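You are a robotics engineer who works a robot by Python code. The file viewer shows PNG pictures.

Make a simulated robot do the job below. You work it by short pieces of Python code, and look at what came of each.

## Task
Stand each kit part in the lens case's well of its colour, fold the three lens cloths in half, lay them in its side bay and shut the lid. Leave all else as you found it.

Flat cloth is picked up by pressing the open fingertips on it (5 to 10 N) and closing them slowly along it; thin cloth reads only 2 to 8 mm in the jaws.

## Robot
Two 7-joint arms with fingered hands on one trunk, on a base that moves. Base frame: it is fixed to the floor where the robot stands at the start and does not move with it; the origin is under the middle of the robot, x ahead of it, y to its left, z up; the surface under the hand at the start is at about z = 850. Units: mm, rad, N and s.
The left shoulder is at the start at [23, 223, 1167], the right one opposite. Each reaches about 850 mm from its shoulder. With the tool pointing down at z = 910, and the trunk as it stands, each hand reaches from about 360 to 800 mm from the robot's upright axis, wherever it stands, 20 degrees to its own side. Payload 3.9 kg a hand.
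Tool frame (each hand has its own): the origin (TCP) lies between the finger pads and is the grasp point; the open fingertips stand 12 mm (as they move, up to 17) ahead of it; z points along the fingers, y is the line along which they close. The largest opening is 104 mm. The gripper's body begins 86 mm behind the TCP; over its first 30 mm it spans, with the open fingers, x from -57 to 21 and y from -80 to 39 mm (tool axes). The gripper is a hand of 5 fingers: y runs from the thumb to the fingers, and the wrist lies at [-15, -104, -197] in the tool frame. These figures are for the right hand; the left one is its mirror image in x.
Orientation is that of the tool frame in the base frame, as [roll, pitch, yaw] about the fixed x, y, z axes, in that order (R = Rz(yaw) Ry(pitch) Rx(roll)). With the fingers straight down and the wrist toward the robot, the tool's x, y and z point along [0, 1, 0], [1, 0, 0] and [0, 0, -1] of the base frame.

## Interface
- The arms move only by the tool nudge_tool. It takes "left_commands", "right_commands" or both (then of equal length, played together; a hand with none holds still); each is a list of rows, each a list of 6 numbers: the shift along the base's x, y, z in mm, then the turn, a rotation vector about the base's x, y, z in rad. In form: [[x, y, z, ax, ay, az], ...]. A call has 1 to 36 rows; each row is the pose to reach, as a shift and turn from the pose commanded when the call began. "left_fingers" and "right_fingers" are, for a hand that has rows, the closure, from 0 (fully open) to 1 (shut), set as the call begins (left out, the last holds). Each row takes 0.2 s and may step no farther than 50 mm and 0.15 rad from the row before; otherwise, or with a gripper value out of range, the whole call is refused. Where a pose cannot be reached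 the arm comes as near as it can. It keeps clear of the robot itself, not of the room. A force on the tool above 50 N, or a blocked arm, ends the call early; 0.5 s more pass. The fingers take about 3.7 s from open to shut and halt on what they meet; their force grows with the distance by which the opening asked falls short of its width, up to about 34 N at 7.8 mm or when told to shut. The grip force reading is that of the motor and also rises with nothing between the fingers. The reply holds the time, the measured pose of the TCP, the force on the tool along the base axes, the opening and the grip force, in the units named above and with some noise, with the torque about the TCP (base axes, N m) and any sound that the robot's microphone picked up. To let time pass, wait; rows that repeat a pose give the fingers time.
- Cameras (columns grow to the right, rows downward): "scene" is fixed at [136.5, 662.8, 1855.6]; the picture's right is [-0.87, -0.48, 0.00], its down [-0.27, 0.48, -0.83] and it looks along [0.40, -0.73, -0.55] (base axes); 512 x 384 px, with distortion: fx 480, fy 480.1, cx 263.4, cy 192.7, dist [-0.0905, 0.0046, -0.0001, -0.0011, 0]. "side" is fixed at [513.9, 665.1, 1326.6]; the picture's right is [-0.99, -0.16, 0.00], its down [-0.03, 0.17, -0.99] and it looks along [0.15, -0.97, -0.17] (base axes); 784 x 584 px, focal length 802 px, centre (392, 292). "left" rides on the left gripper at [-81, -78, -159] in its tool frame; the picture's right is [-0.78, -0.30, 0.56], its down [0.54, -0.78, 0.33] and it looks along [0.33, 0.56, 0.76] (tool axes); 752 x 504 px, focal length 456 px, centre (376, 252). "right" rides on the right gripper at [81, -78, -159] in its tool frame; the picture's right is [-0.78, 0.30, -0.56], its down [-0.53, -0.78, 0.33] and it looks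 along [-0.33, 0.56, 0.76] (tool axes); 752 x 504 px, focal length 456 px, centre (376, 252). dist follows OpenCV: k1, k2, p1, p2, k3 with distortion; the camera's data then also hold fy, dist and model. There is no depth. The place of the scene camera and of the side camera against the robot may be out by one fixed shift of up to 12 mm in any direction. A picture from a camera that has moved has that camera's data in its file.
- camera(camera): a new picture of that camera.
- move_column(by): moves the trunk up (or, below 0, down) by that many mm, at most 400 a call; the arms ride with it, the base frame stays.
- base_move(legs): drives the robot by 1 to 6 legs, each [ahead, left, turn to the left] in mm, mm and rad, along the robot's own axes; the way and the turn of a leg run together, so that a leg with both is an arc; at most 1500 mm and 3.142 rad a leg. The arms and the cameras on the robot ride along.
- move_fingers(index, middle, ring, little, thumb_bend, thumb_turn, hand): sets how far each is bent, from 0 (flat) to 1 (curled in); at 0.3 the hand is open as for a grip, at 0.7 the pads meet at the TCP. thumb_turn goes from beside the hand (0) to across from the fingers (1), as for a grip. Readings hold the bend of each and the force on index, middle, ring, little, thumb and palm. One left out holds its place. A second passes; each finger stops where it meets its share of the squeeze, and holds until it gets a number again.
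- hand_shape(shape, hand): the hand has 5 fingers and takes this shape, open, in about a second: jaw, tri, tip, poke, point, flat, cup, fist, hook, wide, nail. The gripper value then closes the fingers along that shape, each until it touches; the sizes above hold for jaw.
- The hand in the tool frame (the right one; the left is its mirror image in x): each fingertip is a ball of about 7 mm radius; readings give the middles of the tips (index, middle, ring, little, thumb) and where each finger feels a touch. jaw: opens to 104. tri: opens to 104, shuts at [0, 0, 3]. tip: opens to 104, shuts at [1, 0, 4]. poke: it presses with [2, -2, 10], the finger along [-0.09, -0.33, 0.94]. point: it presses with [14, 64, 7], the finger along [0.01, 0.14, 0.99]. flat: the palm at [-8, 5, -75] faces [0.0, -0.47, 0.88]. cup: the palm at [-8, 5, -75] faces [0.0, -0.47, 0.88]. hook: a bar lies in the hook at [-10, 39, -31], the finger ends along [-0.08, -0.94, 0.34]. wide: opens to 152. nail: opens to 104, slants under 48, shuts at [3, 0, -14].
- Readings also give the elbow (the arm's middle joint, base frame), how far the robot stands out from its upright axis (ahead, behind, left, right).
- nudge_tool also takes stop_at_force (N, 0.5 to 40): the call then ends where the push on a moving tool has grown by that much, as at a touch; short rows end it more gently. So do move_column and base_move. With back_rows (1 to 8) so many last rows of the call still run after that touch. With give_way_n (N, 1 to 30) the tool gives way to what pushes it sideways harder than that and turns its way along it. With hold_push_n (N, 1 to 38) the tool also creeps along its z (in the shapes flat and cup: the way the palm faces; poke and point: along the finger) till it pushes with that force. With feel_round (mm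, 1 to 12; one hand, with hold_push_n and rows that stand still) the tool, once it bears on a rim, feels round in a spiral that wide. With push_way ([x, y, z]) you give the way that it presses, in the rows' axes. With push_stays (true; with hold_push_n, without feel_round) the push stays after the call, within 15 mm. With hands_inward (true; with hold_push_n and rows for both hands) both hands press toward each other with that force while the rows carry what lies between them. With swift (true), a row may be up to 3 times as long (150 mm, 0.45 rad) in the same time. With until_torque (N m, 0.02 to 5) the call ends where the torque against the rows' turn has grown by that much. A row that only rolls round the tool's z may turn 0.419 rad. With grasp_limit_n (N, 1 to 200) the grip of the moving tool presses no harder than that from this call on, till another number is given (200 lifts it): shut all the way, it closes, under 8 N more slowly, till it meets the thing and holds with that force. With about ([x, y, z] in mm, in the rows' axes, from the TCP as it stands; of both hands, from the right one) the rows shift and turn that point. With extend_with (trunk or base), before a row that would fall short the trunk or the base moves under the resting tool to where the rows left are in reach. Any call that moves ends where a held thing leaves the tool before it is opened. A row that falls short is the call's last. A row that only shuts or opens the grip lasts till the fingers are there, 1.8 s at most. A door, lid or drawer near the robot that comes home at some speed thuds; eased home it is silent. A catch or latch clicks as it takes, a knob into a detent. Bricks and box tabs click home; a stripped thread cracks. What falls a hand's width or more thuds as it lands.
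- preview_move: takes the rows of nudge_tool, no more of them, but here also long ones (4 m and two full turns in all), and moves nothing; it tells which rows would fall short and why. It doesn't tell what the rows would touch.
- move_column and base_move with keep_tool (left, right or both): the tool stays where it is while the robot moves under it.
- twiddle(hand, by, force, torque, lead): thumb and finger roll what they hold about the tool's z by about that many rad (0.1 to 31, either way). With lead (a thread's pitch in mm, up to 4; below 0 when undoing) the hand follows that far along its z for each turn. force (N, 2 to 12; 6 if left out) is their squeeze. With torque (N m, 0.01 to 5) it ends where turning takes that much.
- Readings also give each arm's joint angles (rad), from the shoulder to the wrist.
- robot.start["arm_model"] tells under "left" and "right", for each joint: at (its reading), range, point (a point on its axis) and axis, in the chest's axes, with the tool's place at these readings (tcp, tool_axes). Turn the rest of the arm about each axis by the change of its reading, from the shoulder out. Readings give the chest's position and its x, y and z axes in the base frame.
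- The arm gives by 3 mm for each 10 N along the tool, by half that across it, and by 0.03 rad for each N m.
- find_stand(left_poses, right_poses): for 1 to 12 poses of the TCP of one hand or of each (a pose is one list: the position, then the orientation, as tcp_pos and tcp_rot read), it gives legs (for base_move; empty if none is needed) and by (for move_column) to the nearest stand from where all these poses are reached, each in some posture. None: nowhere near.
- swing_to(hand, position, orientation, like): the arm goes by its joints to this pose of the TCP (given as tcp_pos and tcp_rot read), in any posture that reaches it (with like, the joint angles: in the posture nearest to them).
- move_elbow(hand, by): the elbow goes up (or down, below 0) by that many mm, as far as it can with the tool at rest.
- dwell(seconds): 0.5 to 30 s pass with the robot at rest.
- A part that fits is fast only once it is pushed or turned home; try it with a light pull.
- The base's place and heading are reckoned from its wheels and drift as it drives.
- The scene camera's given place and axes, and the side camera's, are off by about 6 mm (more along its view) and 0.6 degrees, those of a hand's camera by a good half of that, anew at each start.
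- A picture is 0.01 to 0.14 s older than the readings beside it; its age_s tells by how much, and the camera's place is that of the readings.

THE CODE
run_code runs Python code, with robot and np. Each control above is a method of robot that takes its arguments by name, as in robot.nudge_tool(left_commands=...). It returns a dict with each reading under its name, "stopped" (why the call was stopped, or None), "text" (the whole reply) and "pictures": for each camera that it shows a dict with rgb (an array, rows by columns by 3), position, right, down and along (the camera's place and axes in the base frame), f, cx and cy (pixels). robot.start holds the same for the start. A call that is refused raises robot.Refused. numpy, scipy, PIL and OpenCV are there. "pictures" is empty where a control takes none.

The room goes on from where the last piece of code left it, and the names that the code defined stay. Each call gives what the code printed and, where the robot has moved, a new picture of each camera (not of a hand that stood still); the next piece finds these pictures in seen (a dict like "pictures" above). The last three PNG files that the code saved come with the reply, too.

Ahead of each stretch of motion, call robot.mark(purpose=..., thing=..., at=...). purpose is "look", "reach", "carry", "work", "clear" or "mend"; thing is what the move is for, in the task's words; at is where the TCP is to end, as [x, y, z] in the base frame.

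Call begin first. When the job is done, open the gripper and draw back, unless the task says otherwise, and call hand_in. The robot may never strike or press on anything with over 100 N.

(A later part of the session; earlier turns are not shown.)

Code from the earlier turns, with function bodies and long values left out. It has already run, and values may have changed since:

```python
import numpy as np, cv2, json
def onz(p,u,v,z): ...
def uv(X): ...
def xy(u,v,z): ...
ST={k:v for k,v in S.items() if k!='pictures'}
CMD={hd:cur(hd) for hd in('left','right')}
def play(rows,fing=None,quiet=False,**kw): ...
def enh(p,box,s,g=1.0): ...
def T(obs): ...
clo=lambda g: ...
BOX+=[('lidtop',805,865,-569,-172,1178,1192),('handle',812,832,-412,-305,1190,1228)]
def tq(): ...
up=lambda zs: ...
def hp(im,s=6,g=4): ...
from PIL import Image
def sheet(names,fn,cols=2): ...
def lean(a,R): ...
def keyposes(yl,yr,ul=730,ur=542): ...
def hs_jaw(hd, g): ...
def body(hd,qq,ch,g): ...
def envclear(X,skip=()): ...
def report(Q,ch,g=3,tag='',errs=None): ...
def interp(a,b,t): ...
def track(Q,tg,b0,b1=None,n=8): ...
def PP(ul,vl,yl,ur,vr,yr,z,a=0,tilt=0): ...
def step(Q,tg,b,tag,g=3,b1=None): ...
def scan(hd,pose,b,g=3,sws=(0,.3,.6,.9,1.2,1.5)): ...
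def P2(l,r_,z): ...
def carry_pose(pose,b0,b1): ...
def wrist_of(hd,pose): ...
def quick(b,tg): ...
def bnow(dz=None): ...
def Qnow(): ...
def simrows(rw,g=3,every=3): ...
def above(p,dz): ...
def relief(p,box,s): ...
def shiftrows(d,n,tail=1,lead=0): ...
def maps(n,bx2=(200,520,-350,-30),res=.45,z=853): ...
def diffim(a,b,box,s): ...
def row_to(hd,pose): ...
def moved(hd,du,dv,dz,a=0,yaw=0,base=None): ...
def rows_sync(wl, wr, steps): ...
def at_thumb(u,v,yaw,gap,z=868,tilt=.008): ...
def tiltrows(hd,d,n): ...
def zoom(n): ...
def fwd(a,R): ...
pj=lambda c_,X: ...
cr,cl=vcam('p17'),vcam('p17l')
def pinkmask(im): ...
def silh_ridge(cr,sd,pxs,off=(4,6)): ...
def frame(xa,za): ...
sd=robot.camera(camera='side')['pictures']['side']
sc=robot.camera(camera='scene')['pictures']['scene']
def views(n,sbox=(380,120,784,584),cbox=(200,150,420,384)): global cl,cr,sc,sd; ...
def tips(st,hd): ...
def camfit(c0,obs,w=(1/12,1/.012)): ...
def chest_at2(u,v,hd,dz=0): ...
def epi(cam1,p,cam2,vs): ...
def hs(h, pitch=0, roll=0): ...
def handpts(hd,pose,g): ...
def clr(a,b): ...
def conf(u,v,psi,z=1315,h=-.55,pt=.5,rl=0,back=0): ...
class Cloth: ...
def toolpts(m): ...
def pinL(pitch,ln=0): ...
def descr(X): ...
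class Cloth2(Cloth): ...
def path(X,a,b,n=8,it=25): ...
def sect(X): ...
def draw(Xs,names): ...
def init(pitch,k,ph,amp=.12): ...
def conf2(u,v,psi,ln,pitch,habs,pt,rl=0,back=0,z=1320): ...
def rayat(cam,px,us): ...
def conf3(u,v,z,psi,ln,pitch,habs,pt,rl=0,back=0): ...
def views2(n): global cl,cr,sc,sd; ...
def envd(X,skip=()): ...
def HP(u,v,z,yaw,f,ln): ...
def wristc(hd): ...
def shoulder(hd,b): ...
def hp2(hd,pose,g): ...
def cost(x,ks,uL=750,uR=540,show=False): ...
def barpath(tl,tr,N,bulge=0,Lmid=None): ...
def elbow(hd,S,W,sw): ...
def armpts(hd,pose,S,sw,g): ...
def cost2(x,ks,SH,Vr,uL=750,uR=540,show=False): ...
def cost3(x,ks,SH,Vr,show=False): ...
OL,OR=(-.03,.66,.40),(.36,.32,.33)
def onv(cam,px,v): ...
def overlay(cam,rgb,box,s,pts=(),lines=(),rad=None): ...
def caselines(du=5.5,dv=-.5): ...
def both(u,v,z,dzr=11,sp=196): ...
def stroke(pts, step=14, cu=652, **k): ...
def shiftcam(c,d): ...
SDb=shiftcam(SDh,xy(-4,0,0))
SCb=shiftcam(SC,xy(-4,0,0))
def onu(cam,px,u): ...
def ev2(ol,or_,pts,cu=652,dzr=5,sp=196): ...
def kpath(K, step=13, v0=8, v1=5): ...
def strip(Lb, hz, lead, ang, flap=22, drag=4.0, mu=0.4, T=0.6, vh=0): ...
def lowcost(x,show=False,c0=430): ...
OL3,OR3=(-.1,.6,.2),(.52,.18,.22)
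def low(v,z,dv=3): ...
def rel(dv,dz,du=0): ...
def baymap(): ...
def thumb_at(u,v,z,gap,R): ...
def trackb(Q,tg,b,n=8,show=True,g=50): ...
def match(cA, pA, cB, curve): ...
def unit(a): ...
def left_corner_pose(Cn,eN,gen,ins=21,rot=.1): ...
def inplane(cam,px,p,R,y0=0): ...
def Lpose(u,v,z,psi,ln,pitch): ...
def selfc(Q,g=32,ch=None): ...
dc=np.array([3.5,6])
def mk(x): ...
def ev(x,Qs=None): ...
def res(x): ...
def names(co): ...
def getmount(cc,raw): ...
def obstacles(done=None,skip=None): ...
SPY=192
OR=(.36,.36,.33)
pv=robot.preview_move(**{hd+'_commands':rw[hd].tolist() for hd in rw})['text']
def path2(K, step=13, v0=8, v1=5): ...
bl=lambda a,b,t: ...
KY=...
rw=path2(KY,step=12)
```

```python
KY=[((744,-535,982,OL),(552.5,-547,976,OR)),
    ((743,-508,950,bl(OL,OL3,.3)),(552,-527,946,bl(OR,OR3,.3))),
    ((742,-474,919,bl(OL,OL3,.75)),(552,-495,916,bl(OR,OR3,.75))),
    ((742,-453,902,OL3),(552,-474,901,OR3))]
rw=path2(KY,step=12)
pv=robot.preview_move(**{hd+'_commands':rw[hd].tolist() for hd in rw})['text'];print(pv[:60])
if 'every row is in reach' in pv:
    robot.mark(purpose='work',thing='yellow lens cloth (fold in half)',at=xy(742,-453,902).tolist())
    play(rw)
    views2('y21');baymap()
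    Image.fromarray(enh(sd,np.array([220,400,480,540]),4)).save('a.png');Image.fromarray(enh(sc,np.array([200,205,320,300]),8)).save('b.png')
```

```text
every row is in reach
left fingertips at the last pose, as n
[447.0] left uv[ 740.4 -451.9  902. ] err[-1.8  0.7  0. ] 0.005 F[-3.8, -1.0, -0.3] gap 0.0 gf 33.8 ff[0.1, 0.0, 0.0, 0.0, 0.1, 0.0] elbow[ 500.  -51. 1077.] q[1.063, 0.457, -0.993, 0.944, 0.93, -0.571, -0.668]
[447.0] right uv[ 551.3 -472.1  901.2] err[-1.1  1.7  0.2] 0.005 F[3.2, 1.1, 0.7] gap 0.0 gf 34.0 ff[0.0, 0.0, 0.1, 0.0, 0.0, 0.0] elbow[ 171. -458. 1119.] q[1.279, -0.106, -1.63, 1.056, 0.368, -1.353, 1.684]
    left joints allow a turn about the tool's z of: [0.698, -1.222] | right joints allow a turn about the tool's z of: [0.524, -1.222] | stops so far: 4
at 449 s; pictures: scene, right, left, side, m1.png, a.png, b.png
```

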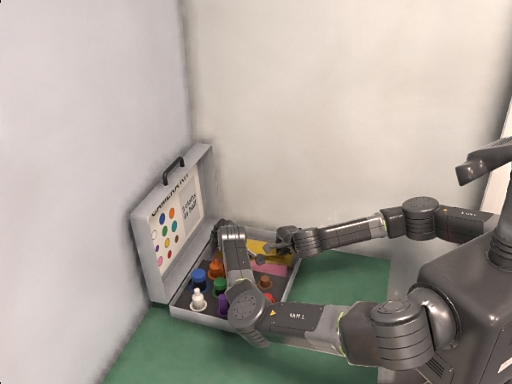

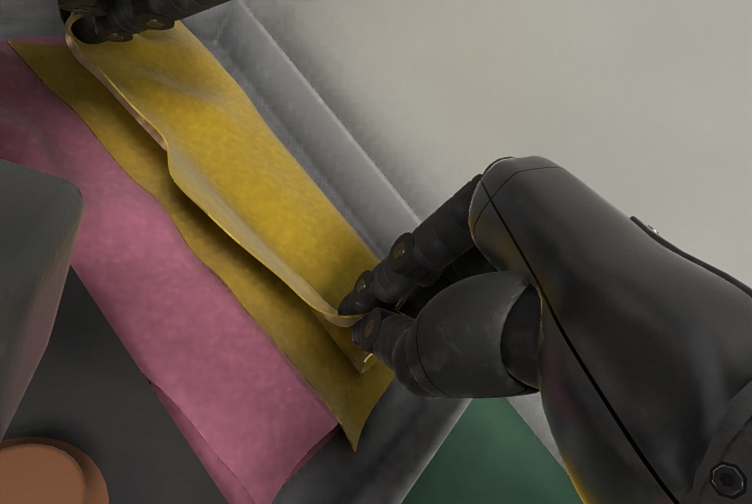

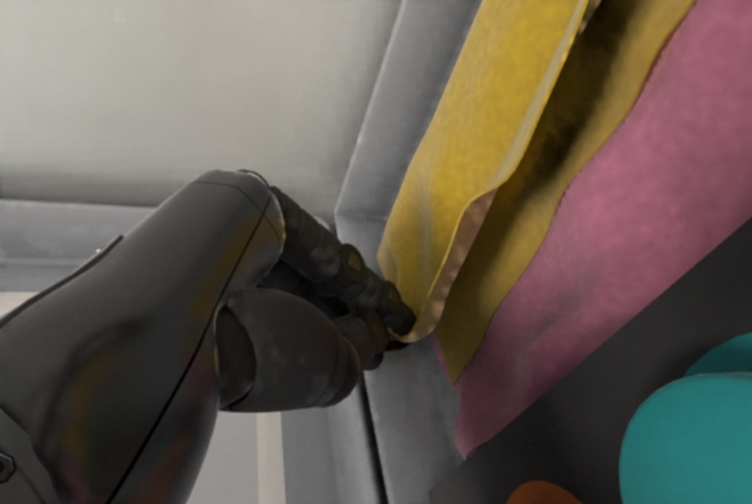

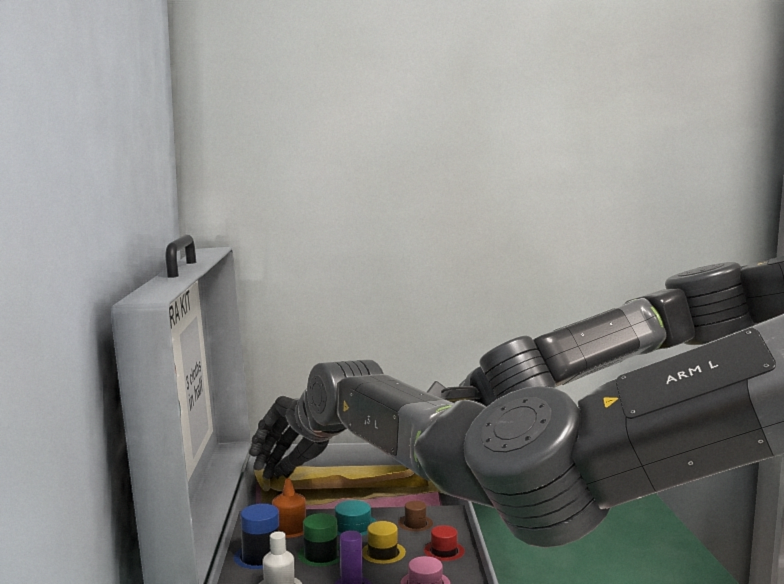

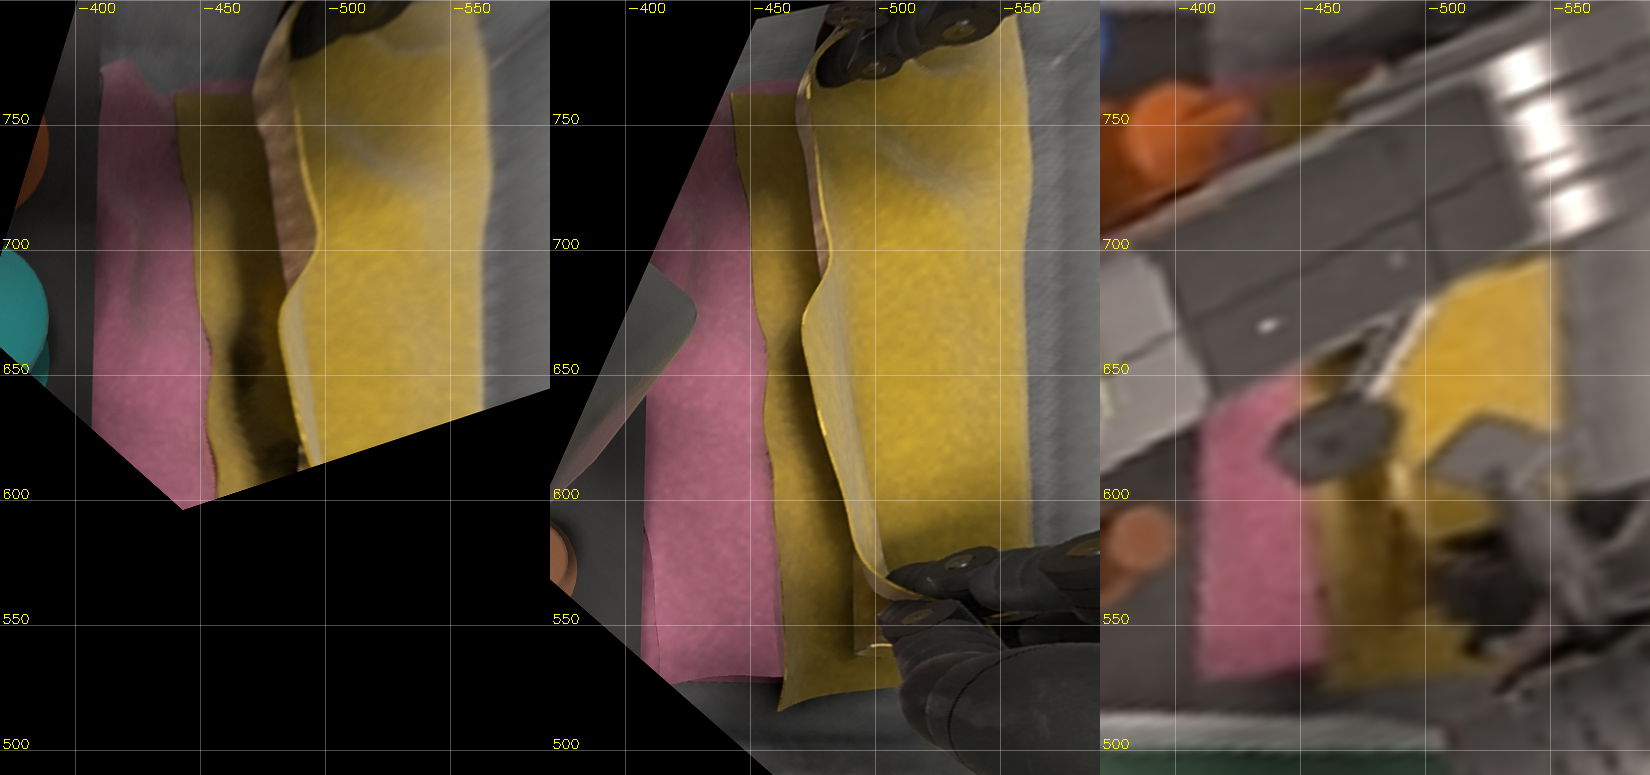

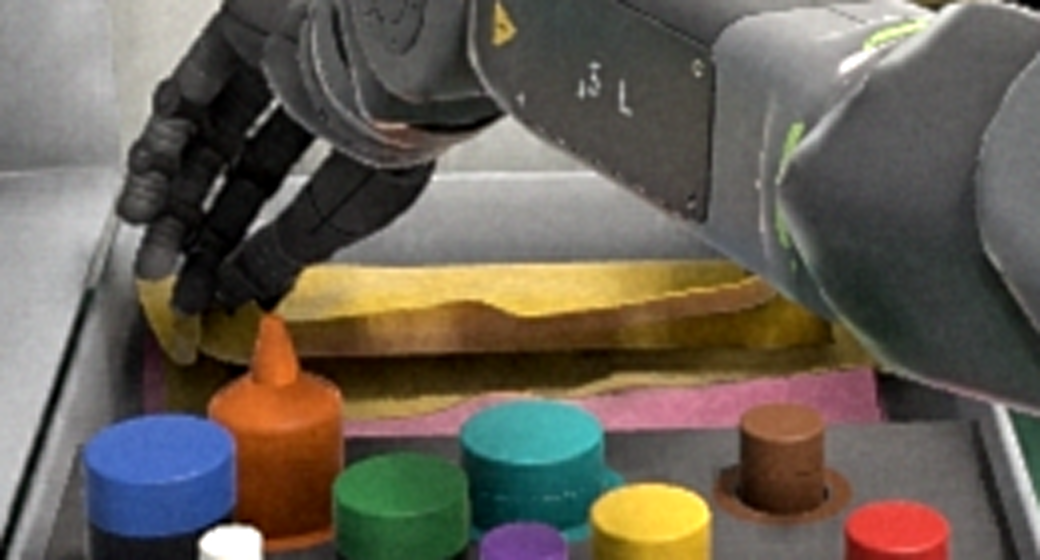

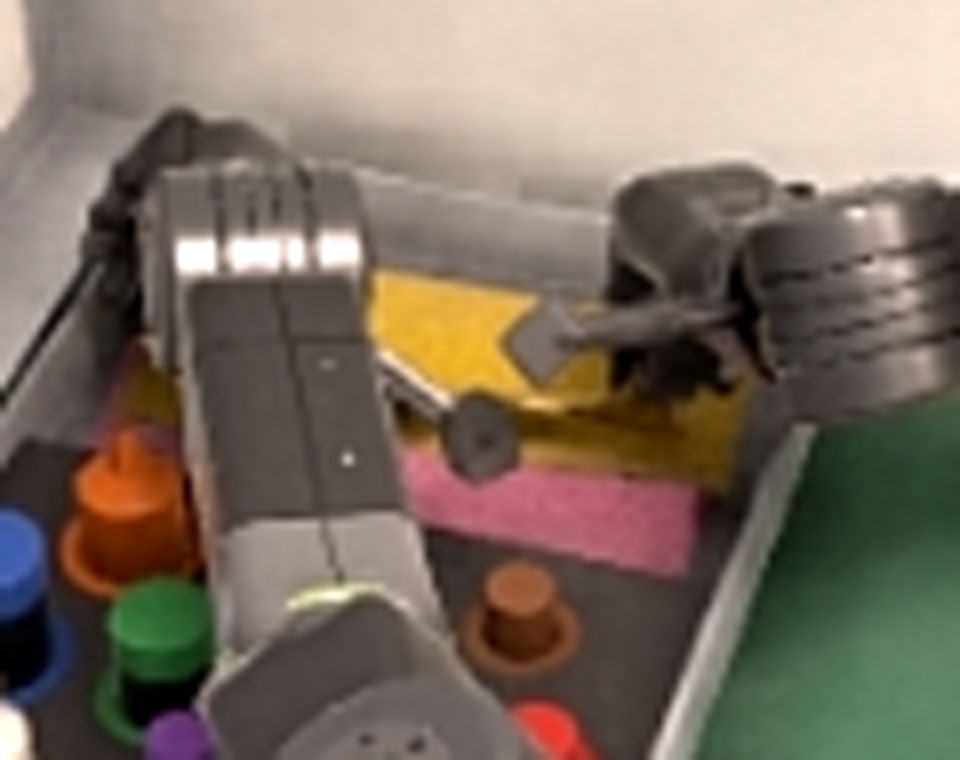

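```python
print('far low',T([(cl,455,385),(cr,*(np.array([9,41])+dc))]),'near low',T([(SCb,291,266.5),(cr,*(np.array([354,452])+dc))]))
print('kink',T([(cl,499,186),(cr,*(np.array([167,150])+dc))]),T([(cl,499,186),(SDb,220+478/4,400+302/4)]))
print('near bend',T([(SDb,220+830/4,400+345/4),(cr,*(np.array([361,373])+dc))]))
print(uv(cl['position']),uv(cr['position']),uv(SCb['position']),uv(SDb['position']))
lines=[(uv(cl['position'])[1:],np.array([-564,863.])),(uv(cr['position'])[1:],np.array([-559,863.])),(uv(SCb['position'])[1:],np.array([-553,864.])),(uv(SDb['position'])[1:],uv(onv(SDb,(350,465.7),-540))[1:])]
for v in(-550,-540,-530,-520): print(v,[round(a[1]+(b[1]-a[1])*(v-a[0])/(b[0]-a[0]),1) for a,b in lines])
te=np.array([(66,30),(75,50),(110,85),(140,120),(167,150),(172,178),(210,222),(260,265),(300,297),(330,315),(355,318)])+dc
for px in [(588,0),(560,70),(520,160),(499,186),(470,203),(455,245),(435,295),(412,333)]: print(px,match(cl,px,cr,te))
Image.fromarray(enh(cl,np.array([330,130,620,480]),3)).save('a.png');Image.fromarray(enh(cr,np.array([0,0,460,504]),2.2)).save('b.png')
```

```text
far low (array([ 758.4, -439.9,  864.2]), [2.2, 2.2]) near low (array([ 517.8, -446.2,  878.2]), [2.2, 2.2])
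kink (array([ 667.7, -461.2,  882.9]), [1.4, 1.4]) (array([ 658.6, -448. ,  896.8]), [3.3, 3.3])
near bend (array([ 537.9, -493.1,  861.3]), [2.9, 2.9])
[ 592.951 -350.875  973.321] [ 553.527 -332.167 1034.26 ] [ 270.34   617.689 1855.6  ] [ 645.325  535.595 1323.912]
-550 [np.float64(870.2), np.float64(869.8), np.float64(866.5), np.float64(870.4)]
-540 [np.float64(875.4), np.float64(877.3), np.float64(875.0), np.float64(874.6)]
-530 [np.float64(880.6), np.float64(884.9), np.float64(883.5), np.float64(878.7)]
-520 [np.float64(885.8), np.float64(892.4), np.float64(892.0), np.float64(882.9)]
(588, 0) (array([ 606.6, -446.6,  899.8]), np.float64(0.0))
(560, 70) (array([ 620.5, -442.5,  900. ]), np.float64(0.1))
(520, 160) (array([ 647.3, -446.6,  892.7]), np.float64(0.0))
(499, 186) (array([ 665.2, -459.2,  883.9]), np.float64(0.1))
(470, 203) (array([ 662.5, -444.4,  902.2]), np.float64(0.1))
(455, 245) (array([ 682.9, -447.9,  896.4]), np.float64(0.1))
(435, 295) (array([ 710.7, -449.4,  891.4]), np.float64(0.0))
(412, 333) (array([ 733.9, -448.2,  892.3]), np.float64(4.4))
at 449 s; pictures: a.png, b.png
```

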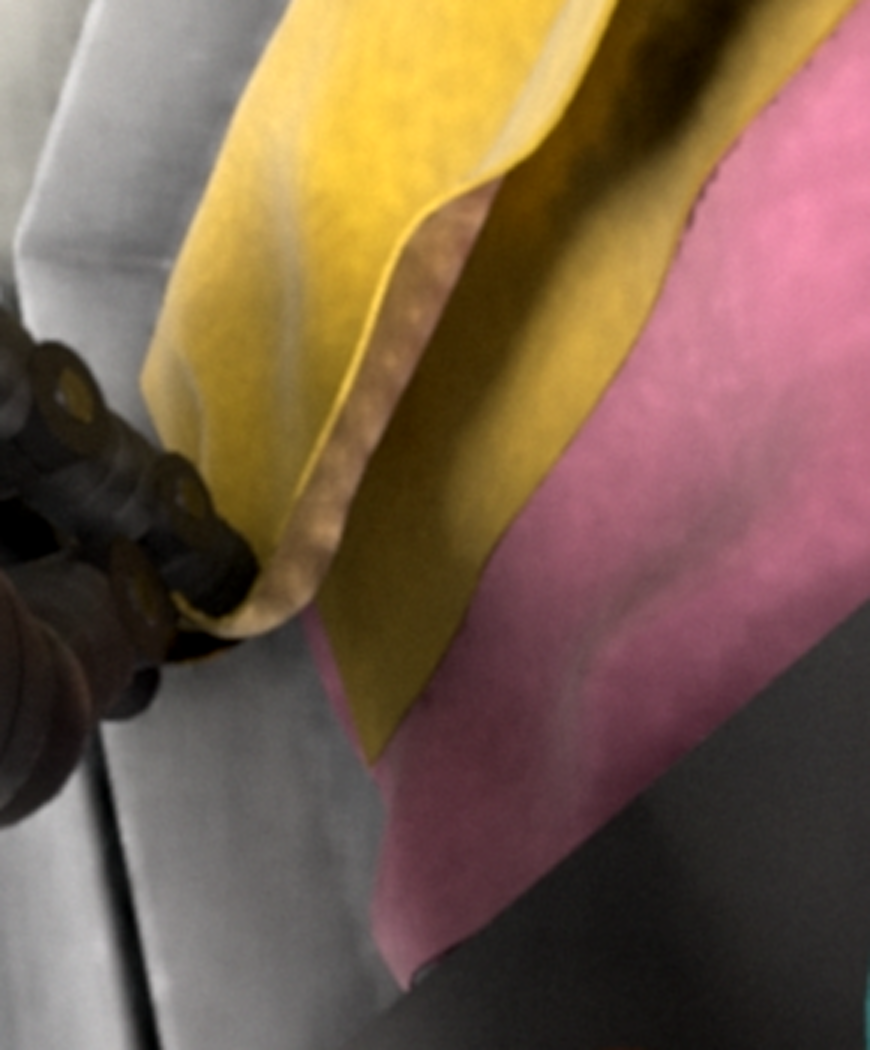

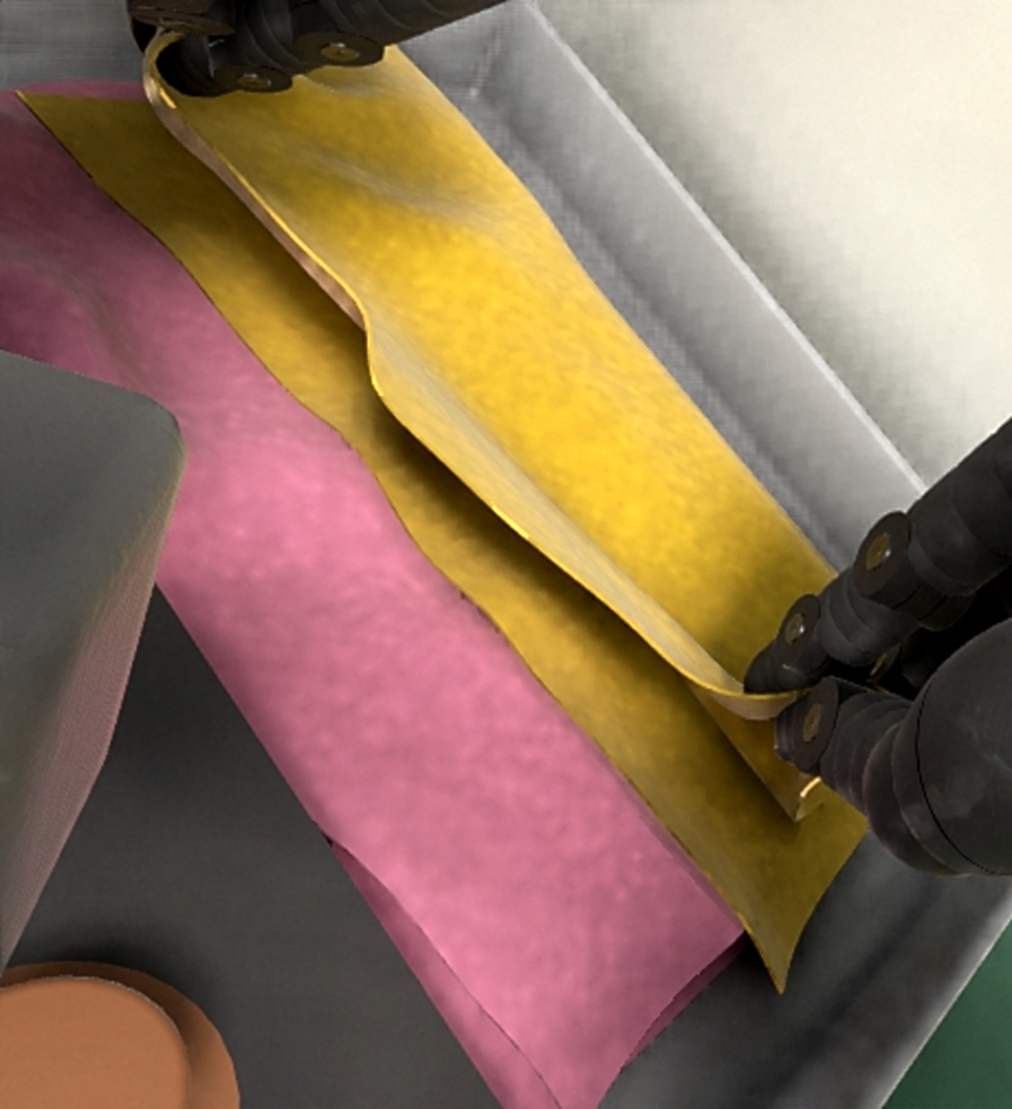

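```python
rw=path2([((742,-443,890,OL3),(552.5,-463,889,OR3))],step=6,v0=5,v1=4);print(len(rw['left']))
robot.mark(purpose='work',thing='yellow lens cloth (fold in half)',at=xy(742,-443,890).tolist())
r_=play(rw,stop_at_force=4)
robot.mark(purpose='clear',thing='yellow lens cloth',at=xy(742,-443,890).tolist())
play({'left':[np.zeros(6)],'right':[np.zeros(6)]},{'left':clo(26),'right':clo(28)})
views2('y22');baymap()
Image.fromarray(enh(sd,np.array([220,400,480,540]),4)).save('a.png')
```

```text
3
[450.1] left uv[ 740.  -441.9  890.2] err[-2.1  0.6  0.2] 0.005 F[-2.8, -1.0, -0.2] gap 0.0 gf 33.7 ff[0.0, 0.0, 0.1, 0.0, 0.1, 0.0] elbow[ 500.  -42. 1071.] q[1.033, 0.48, -0.991, 0.967, 0.927, -0.552, -0.667]
[450.1] right uv[ 552.  -462.1  889.6] err[-0.7  0.7  0.6] 0.007 F[2.8, 0.7, -0.2] gap 0.0 gf 33.8 ff[0.0, 0.1, 0.0, 0.0, 0.1, 0.0] elbow[ 174. -449. 1112.] q[1.255, -0.131, -1.641, 1.033, 0.347, -1.353, 1.702]
    left joints allow a turn about the tool's z of: [0.698, -1.222] | right joints allow a turn about the tool's z of: [0.524, -1.222] | stops so far: 4
[452.1] left uv[ 740.9 -442.8  891.1] err[-1.1 -0.1  1.1] 0.005 F[-0.3, -0.4, -0.2] gap 26.7 gf 0.2 ff[0.1, 0.0, 0.1, 0.1, 0.0, 0.0] elbow[ 500.  -43. 1071.] q[1.037, 0.476, -0.99, 0.963, 0.927, -0.552, -0.668]
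[452.1] right uv[ 550.6 -462.5  889.8] err[-2.   0.   0.8] 0.004 F[0.2, 0.0, 0.2] gap 27.6 gf 0.0 ff[0.0, 0.0, 0.0, 0.0, 0.1, 0.1] elbow[ 172. -452. 1112.] q[1.257, -0.122, -1.641, 1.049, 0.349, -1.351, 1.698]
    left_mean force: [-1.08, -0.36, -0.34] | right_mean force: [0.97, 0.17, 0.4] | left joints allow a turn about the tool's z of: [0.698, -1.222] | right joints allow a turn about the tool's z of: [0.524, -1.222] | stops so far: 4
at 452 s; pictures: scene, right, left, side, m1.png, a.png
```

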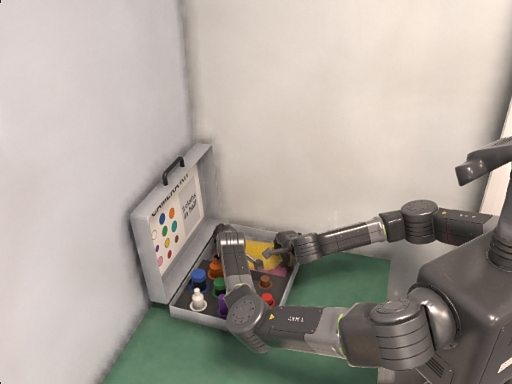

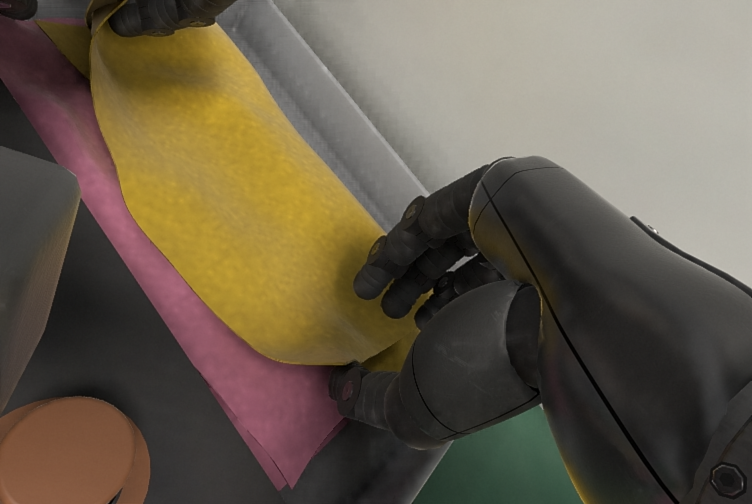

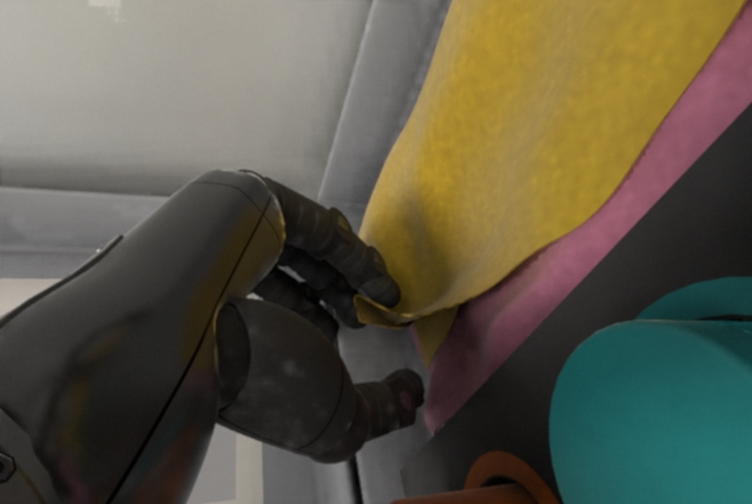

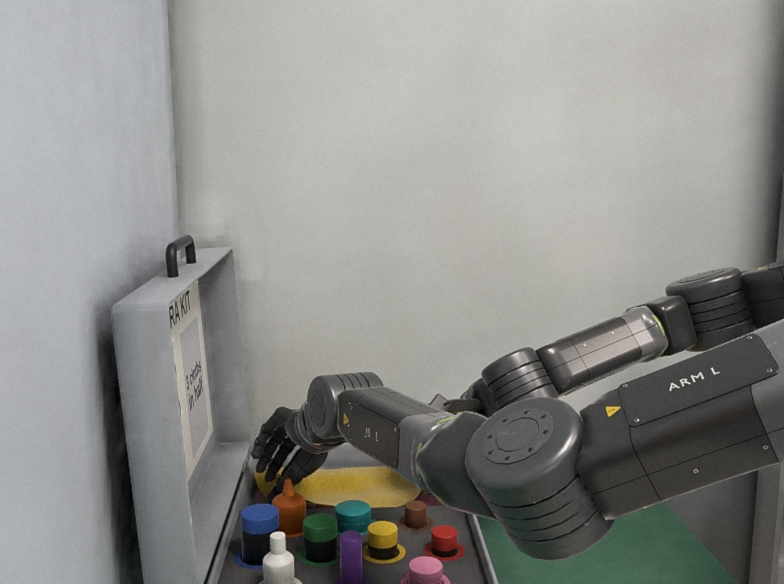

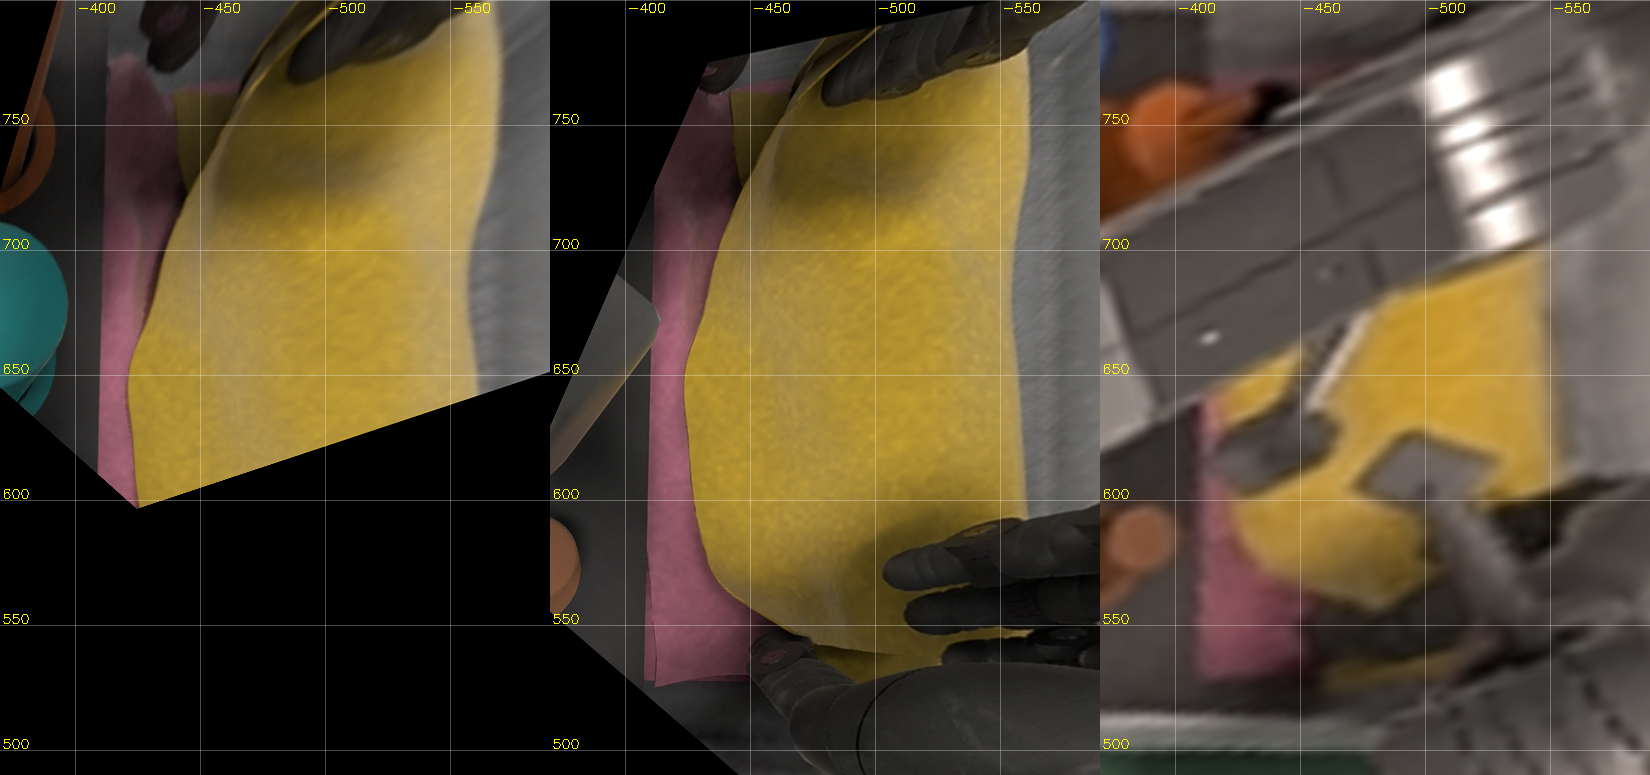

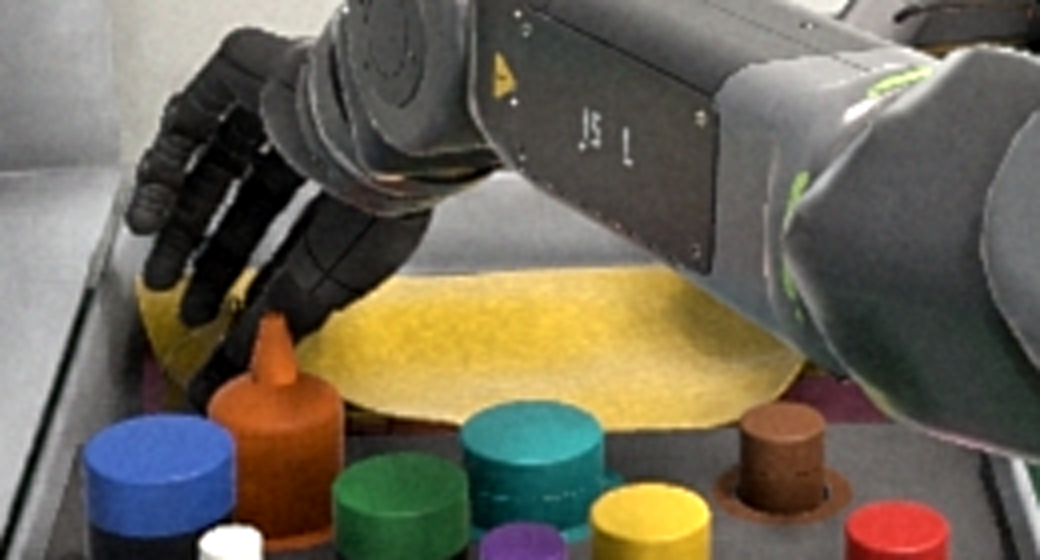

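```python
Image.fromarray(overlay(cr,cr['rgb'],np.array([240,240,470,470]),4.5,pts=tips(ST,'right'))).save('a.png')
Image.fromarray(overlay(cl,cl['rgb'],np.array([300,220,520,440]),4.5,pts=tips(ST,'left'))).save('b.png')
Image.fromarray(overlay(SCb,sc['rgb'],np.array([250,225,320,290]),14,pts=tips(ST,'right'))).save('c.png')
print(uv(tips(ST,'right')).round(),uv(tips(ST,'left')).round())
for px in [(360,362),(330,365),(290,364),(260,352),(385,350)]: print(px,[uv(onz(cr,*(np.array(px)+dc),z)).round().tolist() for z in(872,880,888,896)])
```

```text
[[ 567. -478.  892.]
 [ 552. -486.  891.]
 [ 539. -494.  895.]
 [ 525. -501.  907.]
 [ 541. -445.  881.]] [[ 737. -463.  887.]
 [ 751. -463.  897.]
 [ 763. -463.  909.]
 [ 767. -462.  929.]
 [ 745. -422.  886.]]
(360, 362) [[541.0, -466.0, 872.0], [541.0, -459.0, 880.0], [542.0, -451.0, 888.0], [542.0, -443.0, 896.0]]
(330, 365) [[548.0, -452.0, 872.0], [548.0, -445.0, 880.0], [548.0, -438.0, 888.0], [549.0, -431.0, 896.0]]
(290, 364) [[558.0, -436.0, 872.0], [558.0, -430.0, 880.0], [558.0, -424.0, 888.0], [557.0, -418.0, 896.0]]
(260, 352) [[569.0, -428.0, 872.0], [568.0, -422.0, 880.0], [567.0, -417.0, 888.0], [566.0, -411.0, 896.0]]
(385, 350) [[537.0, -484.0, 872.0], [538.0, -475.0, 880.0], [538.0, -467.0, 888.0], [539.0, -458.0, 896.0]]
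at 452 s; pictures: a.png, b.png, c.png
```

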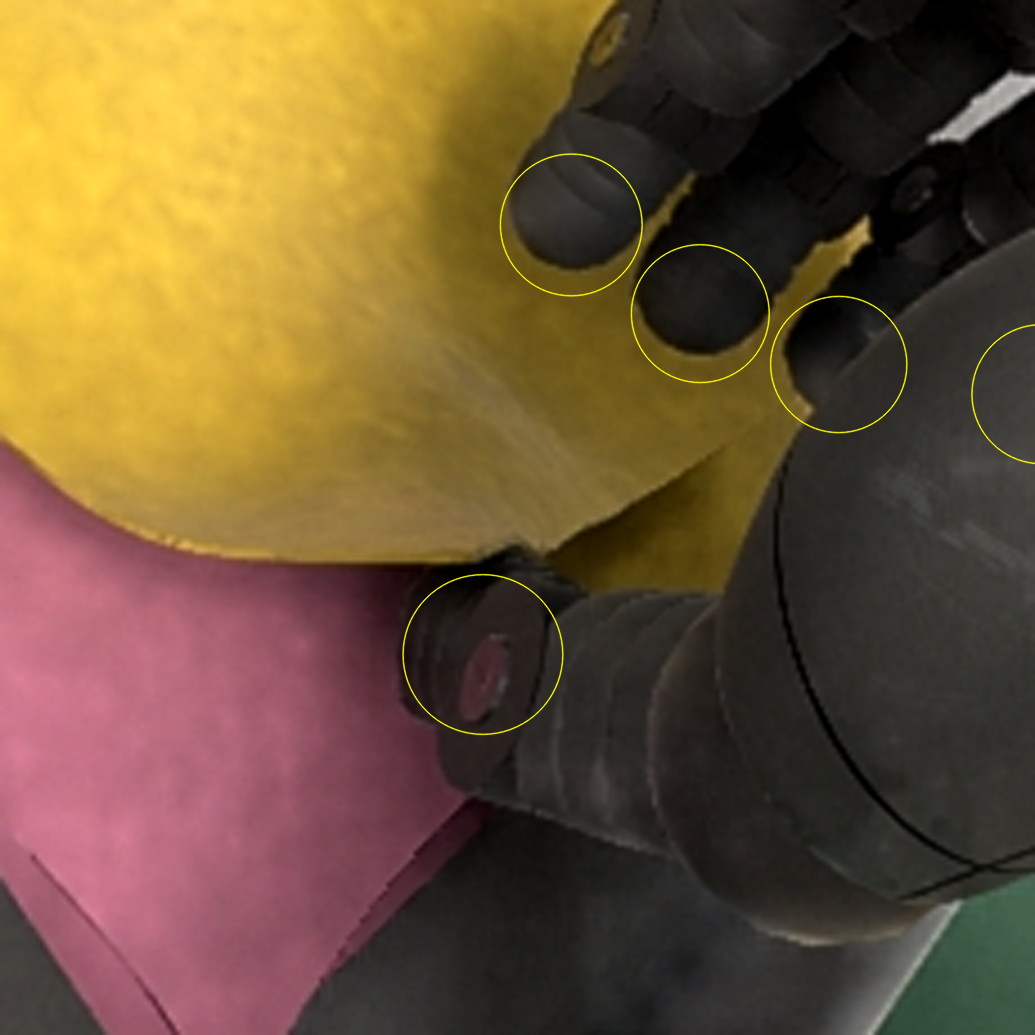

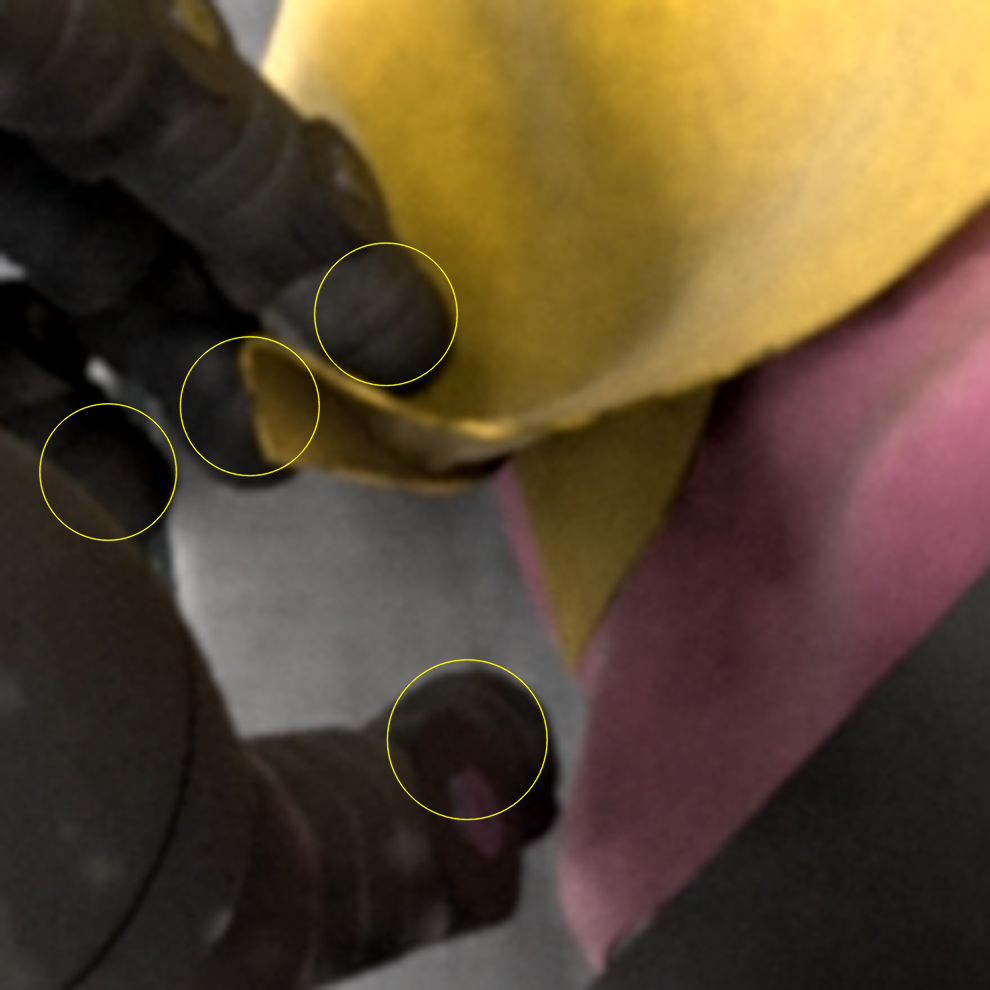

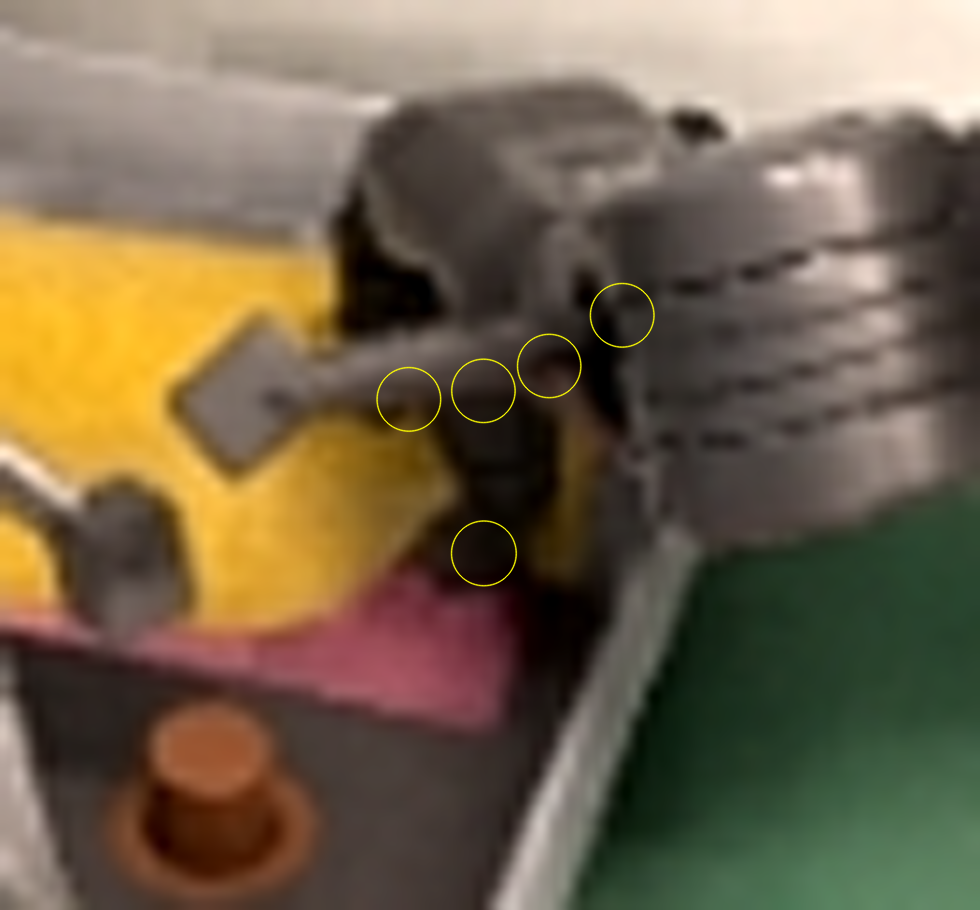

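```python
robot.mark(purpose='mend',thing='yellow lens cloth (edges 25 mm apart)',at=xy(742,-443,890).tolist())
play({'left':[np.r_[xy(-1,-4,0),0,0,0]],'right':[np.r_[xy(2,0,1),0,0,0]]},{'left':1.0,'right':1.0})
views2('y23');tq()
Image.fromarray(enh(cr,np.array([240,240,470,470]),4)).save('a.png')
Image.fromarray(enh(cl,np.array([300,220,520,440]),4)).save('b.png')
```

```text
[452.8] left uv[ 739.6 -447.   890.8] err[-1.3 -0.3  0.8] 0.005 F[-0.9, 0.1, -0.4] gap 12.0 gf 0.0 ff[0.0, 0.0, 0.0, 0.0, 0.0, 0.0] elbow[ 498.  -48. 1071.] q[1.04, 0.464, -0.991, 0.949, 0.923, -0.55, -0.668]
[452.8] right uv[ 553.1 -462.3  890.6] err[-1.5  0.4  0.6] 0.005 F[0.1, 0.2, 0.2] gap 12.3 gf 0.1 ff[0.0, 0.0, 0.0, 0.0, 0.0, 0.1] elbow[ 174. -450. 1113.] q[1.257, -0.131, -1.639, 1.033, 0.351, -1.346, 1.693]
    left joints allow a turn about the tool's z of: [0.698, -1.222] | right joints allow a turn about the tool's z of: [0.524, -1.222] | stops so far: 4
left torque in tool [-0.01  0.11 -0.08] F [-0.9 -0.3 -0.2]
right torque in tool [ 0.01 -0.04  0.02] F [ 0.2 -0.  -0.2]
at 455 s; pictures: scene, right, left, side, a.png, b.png
```

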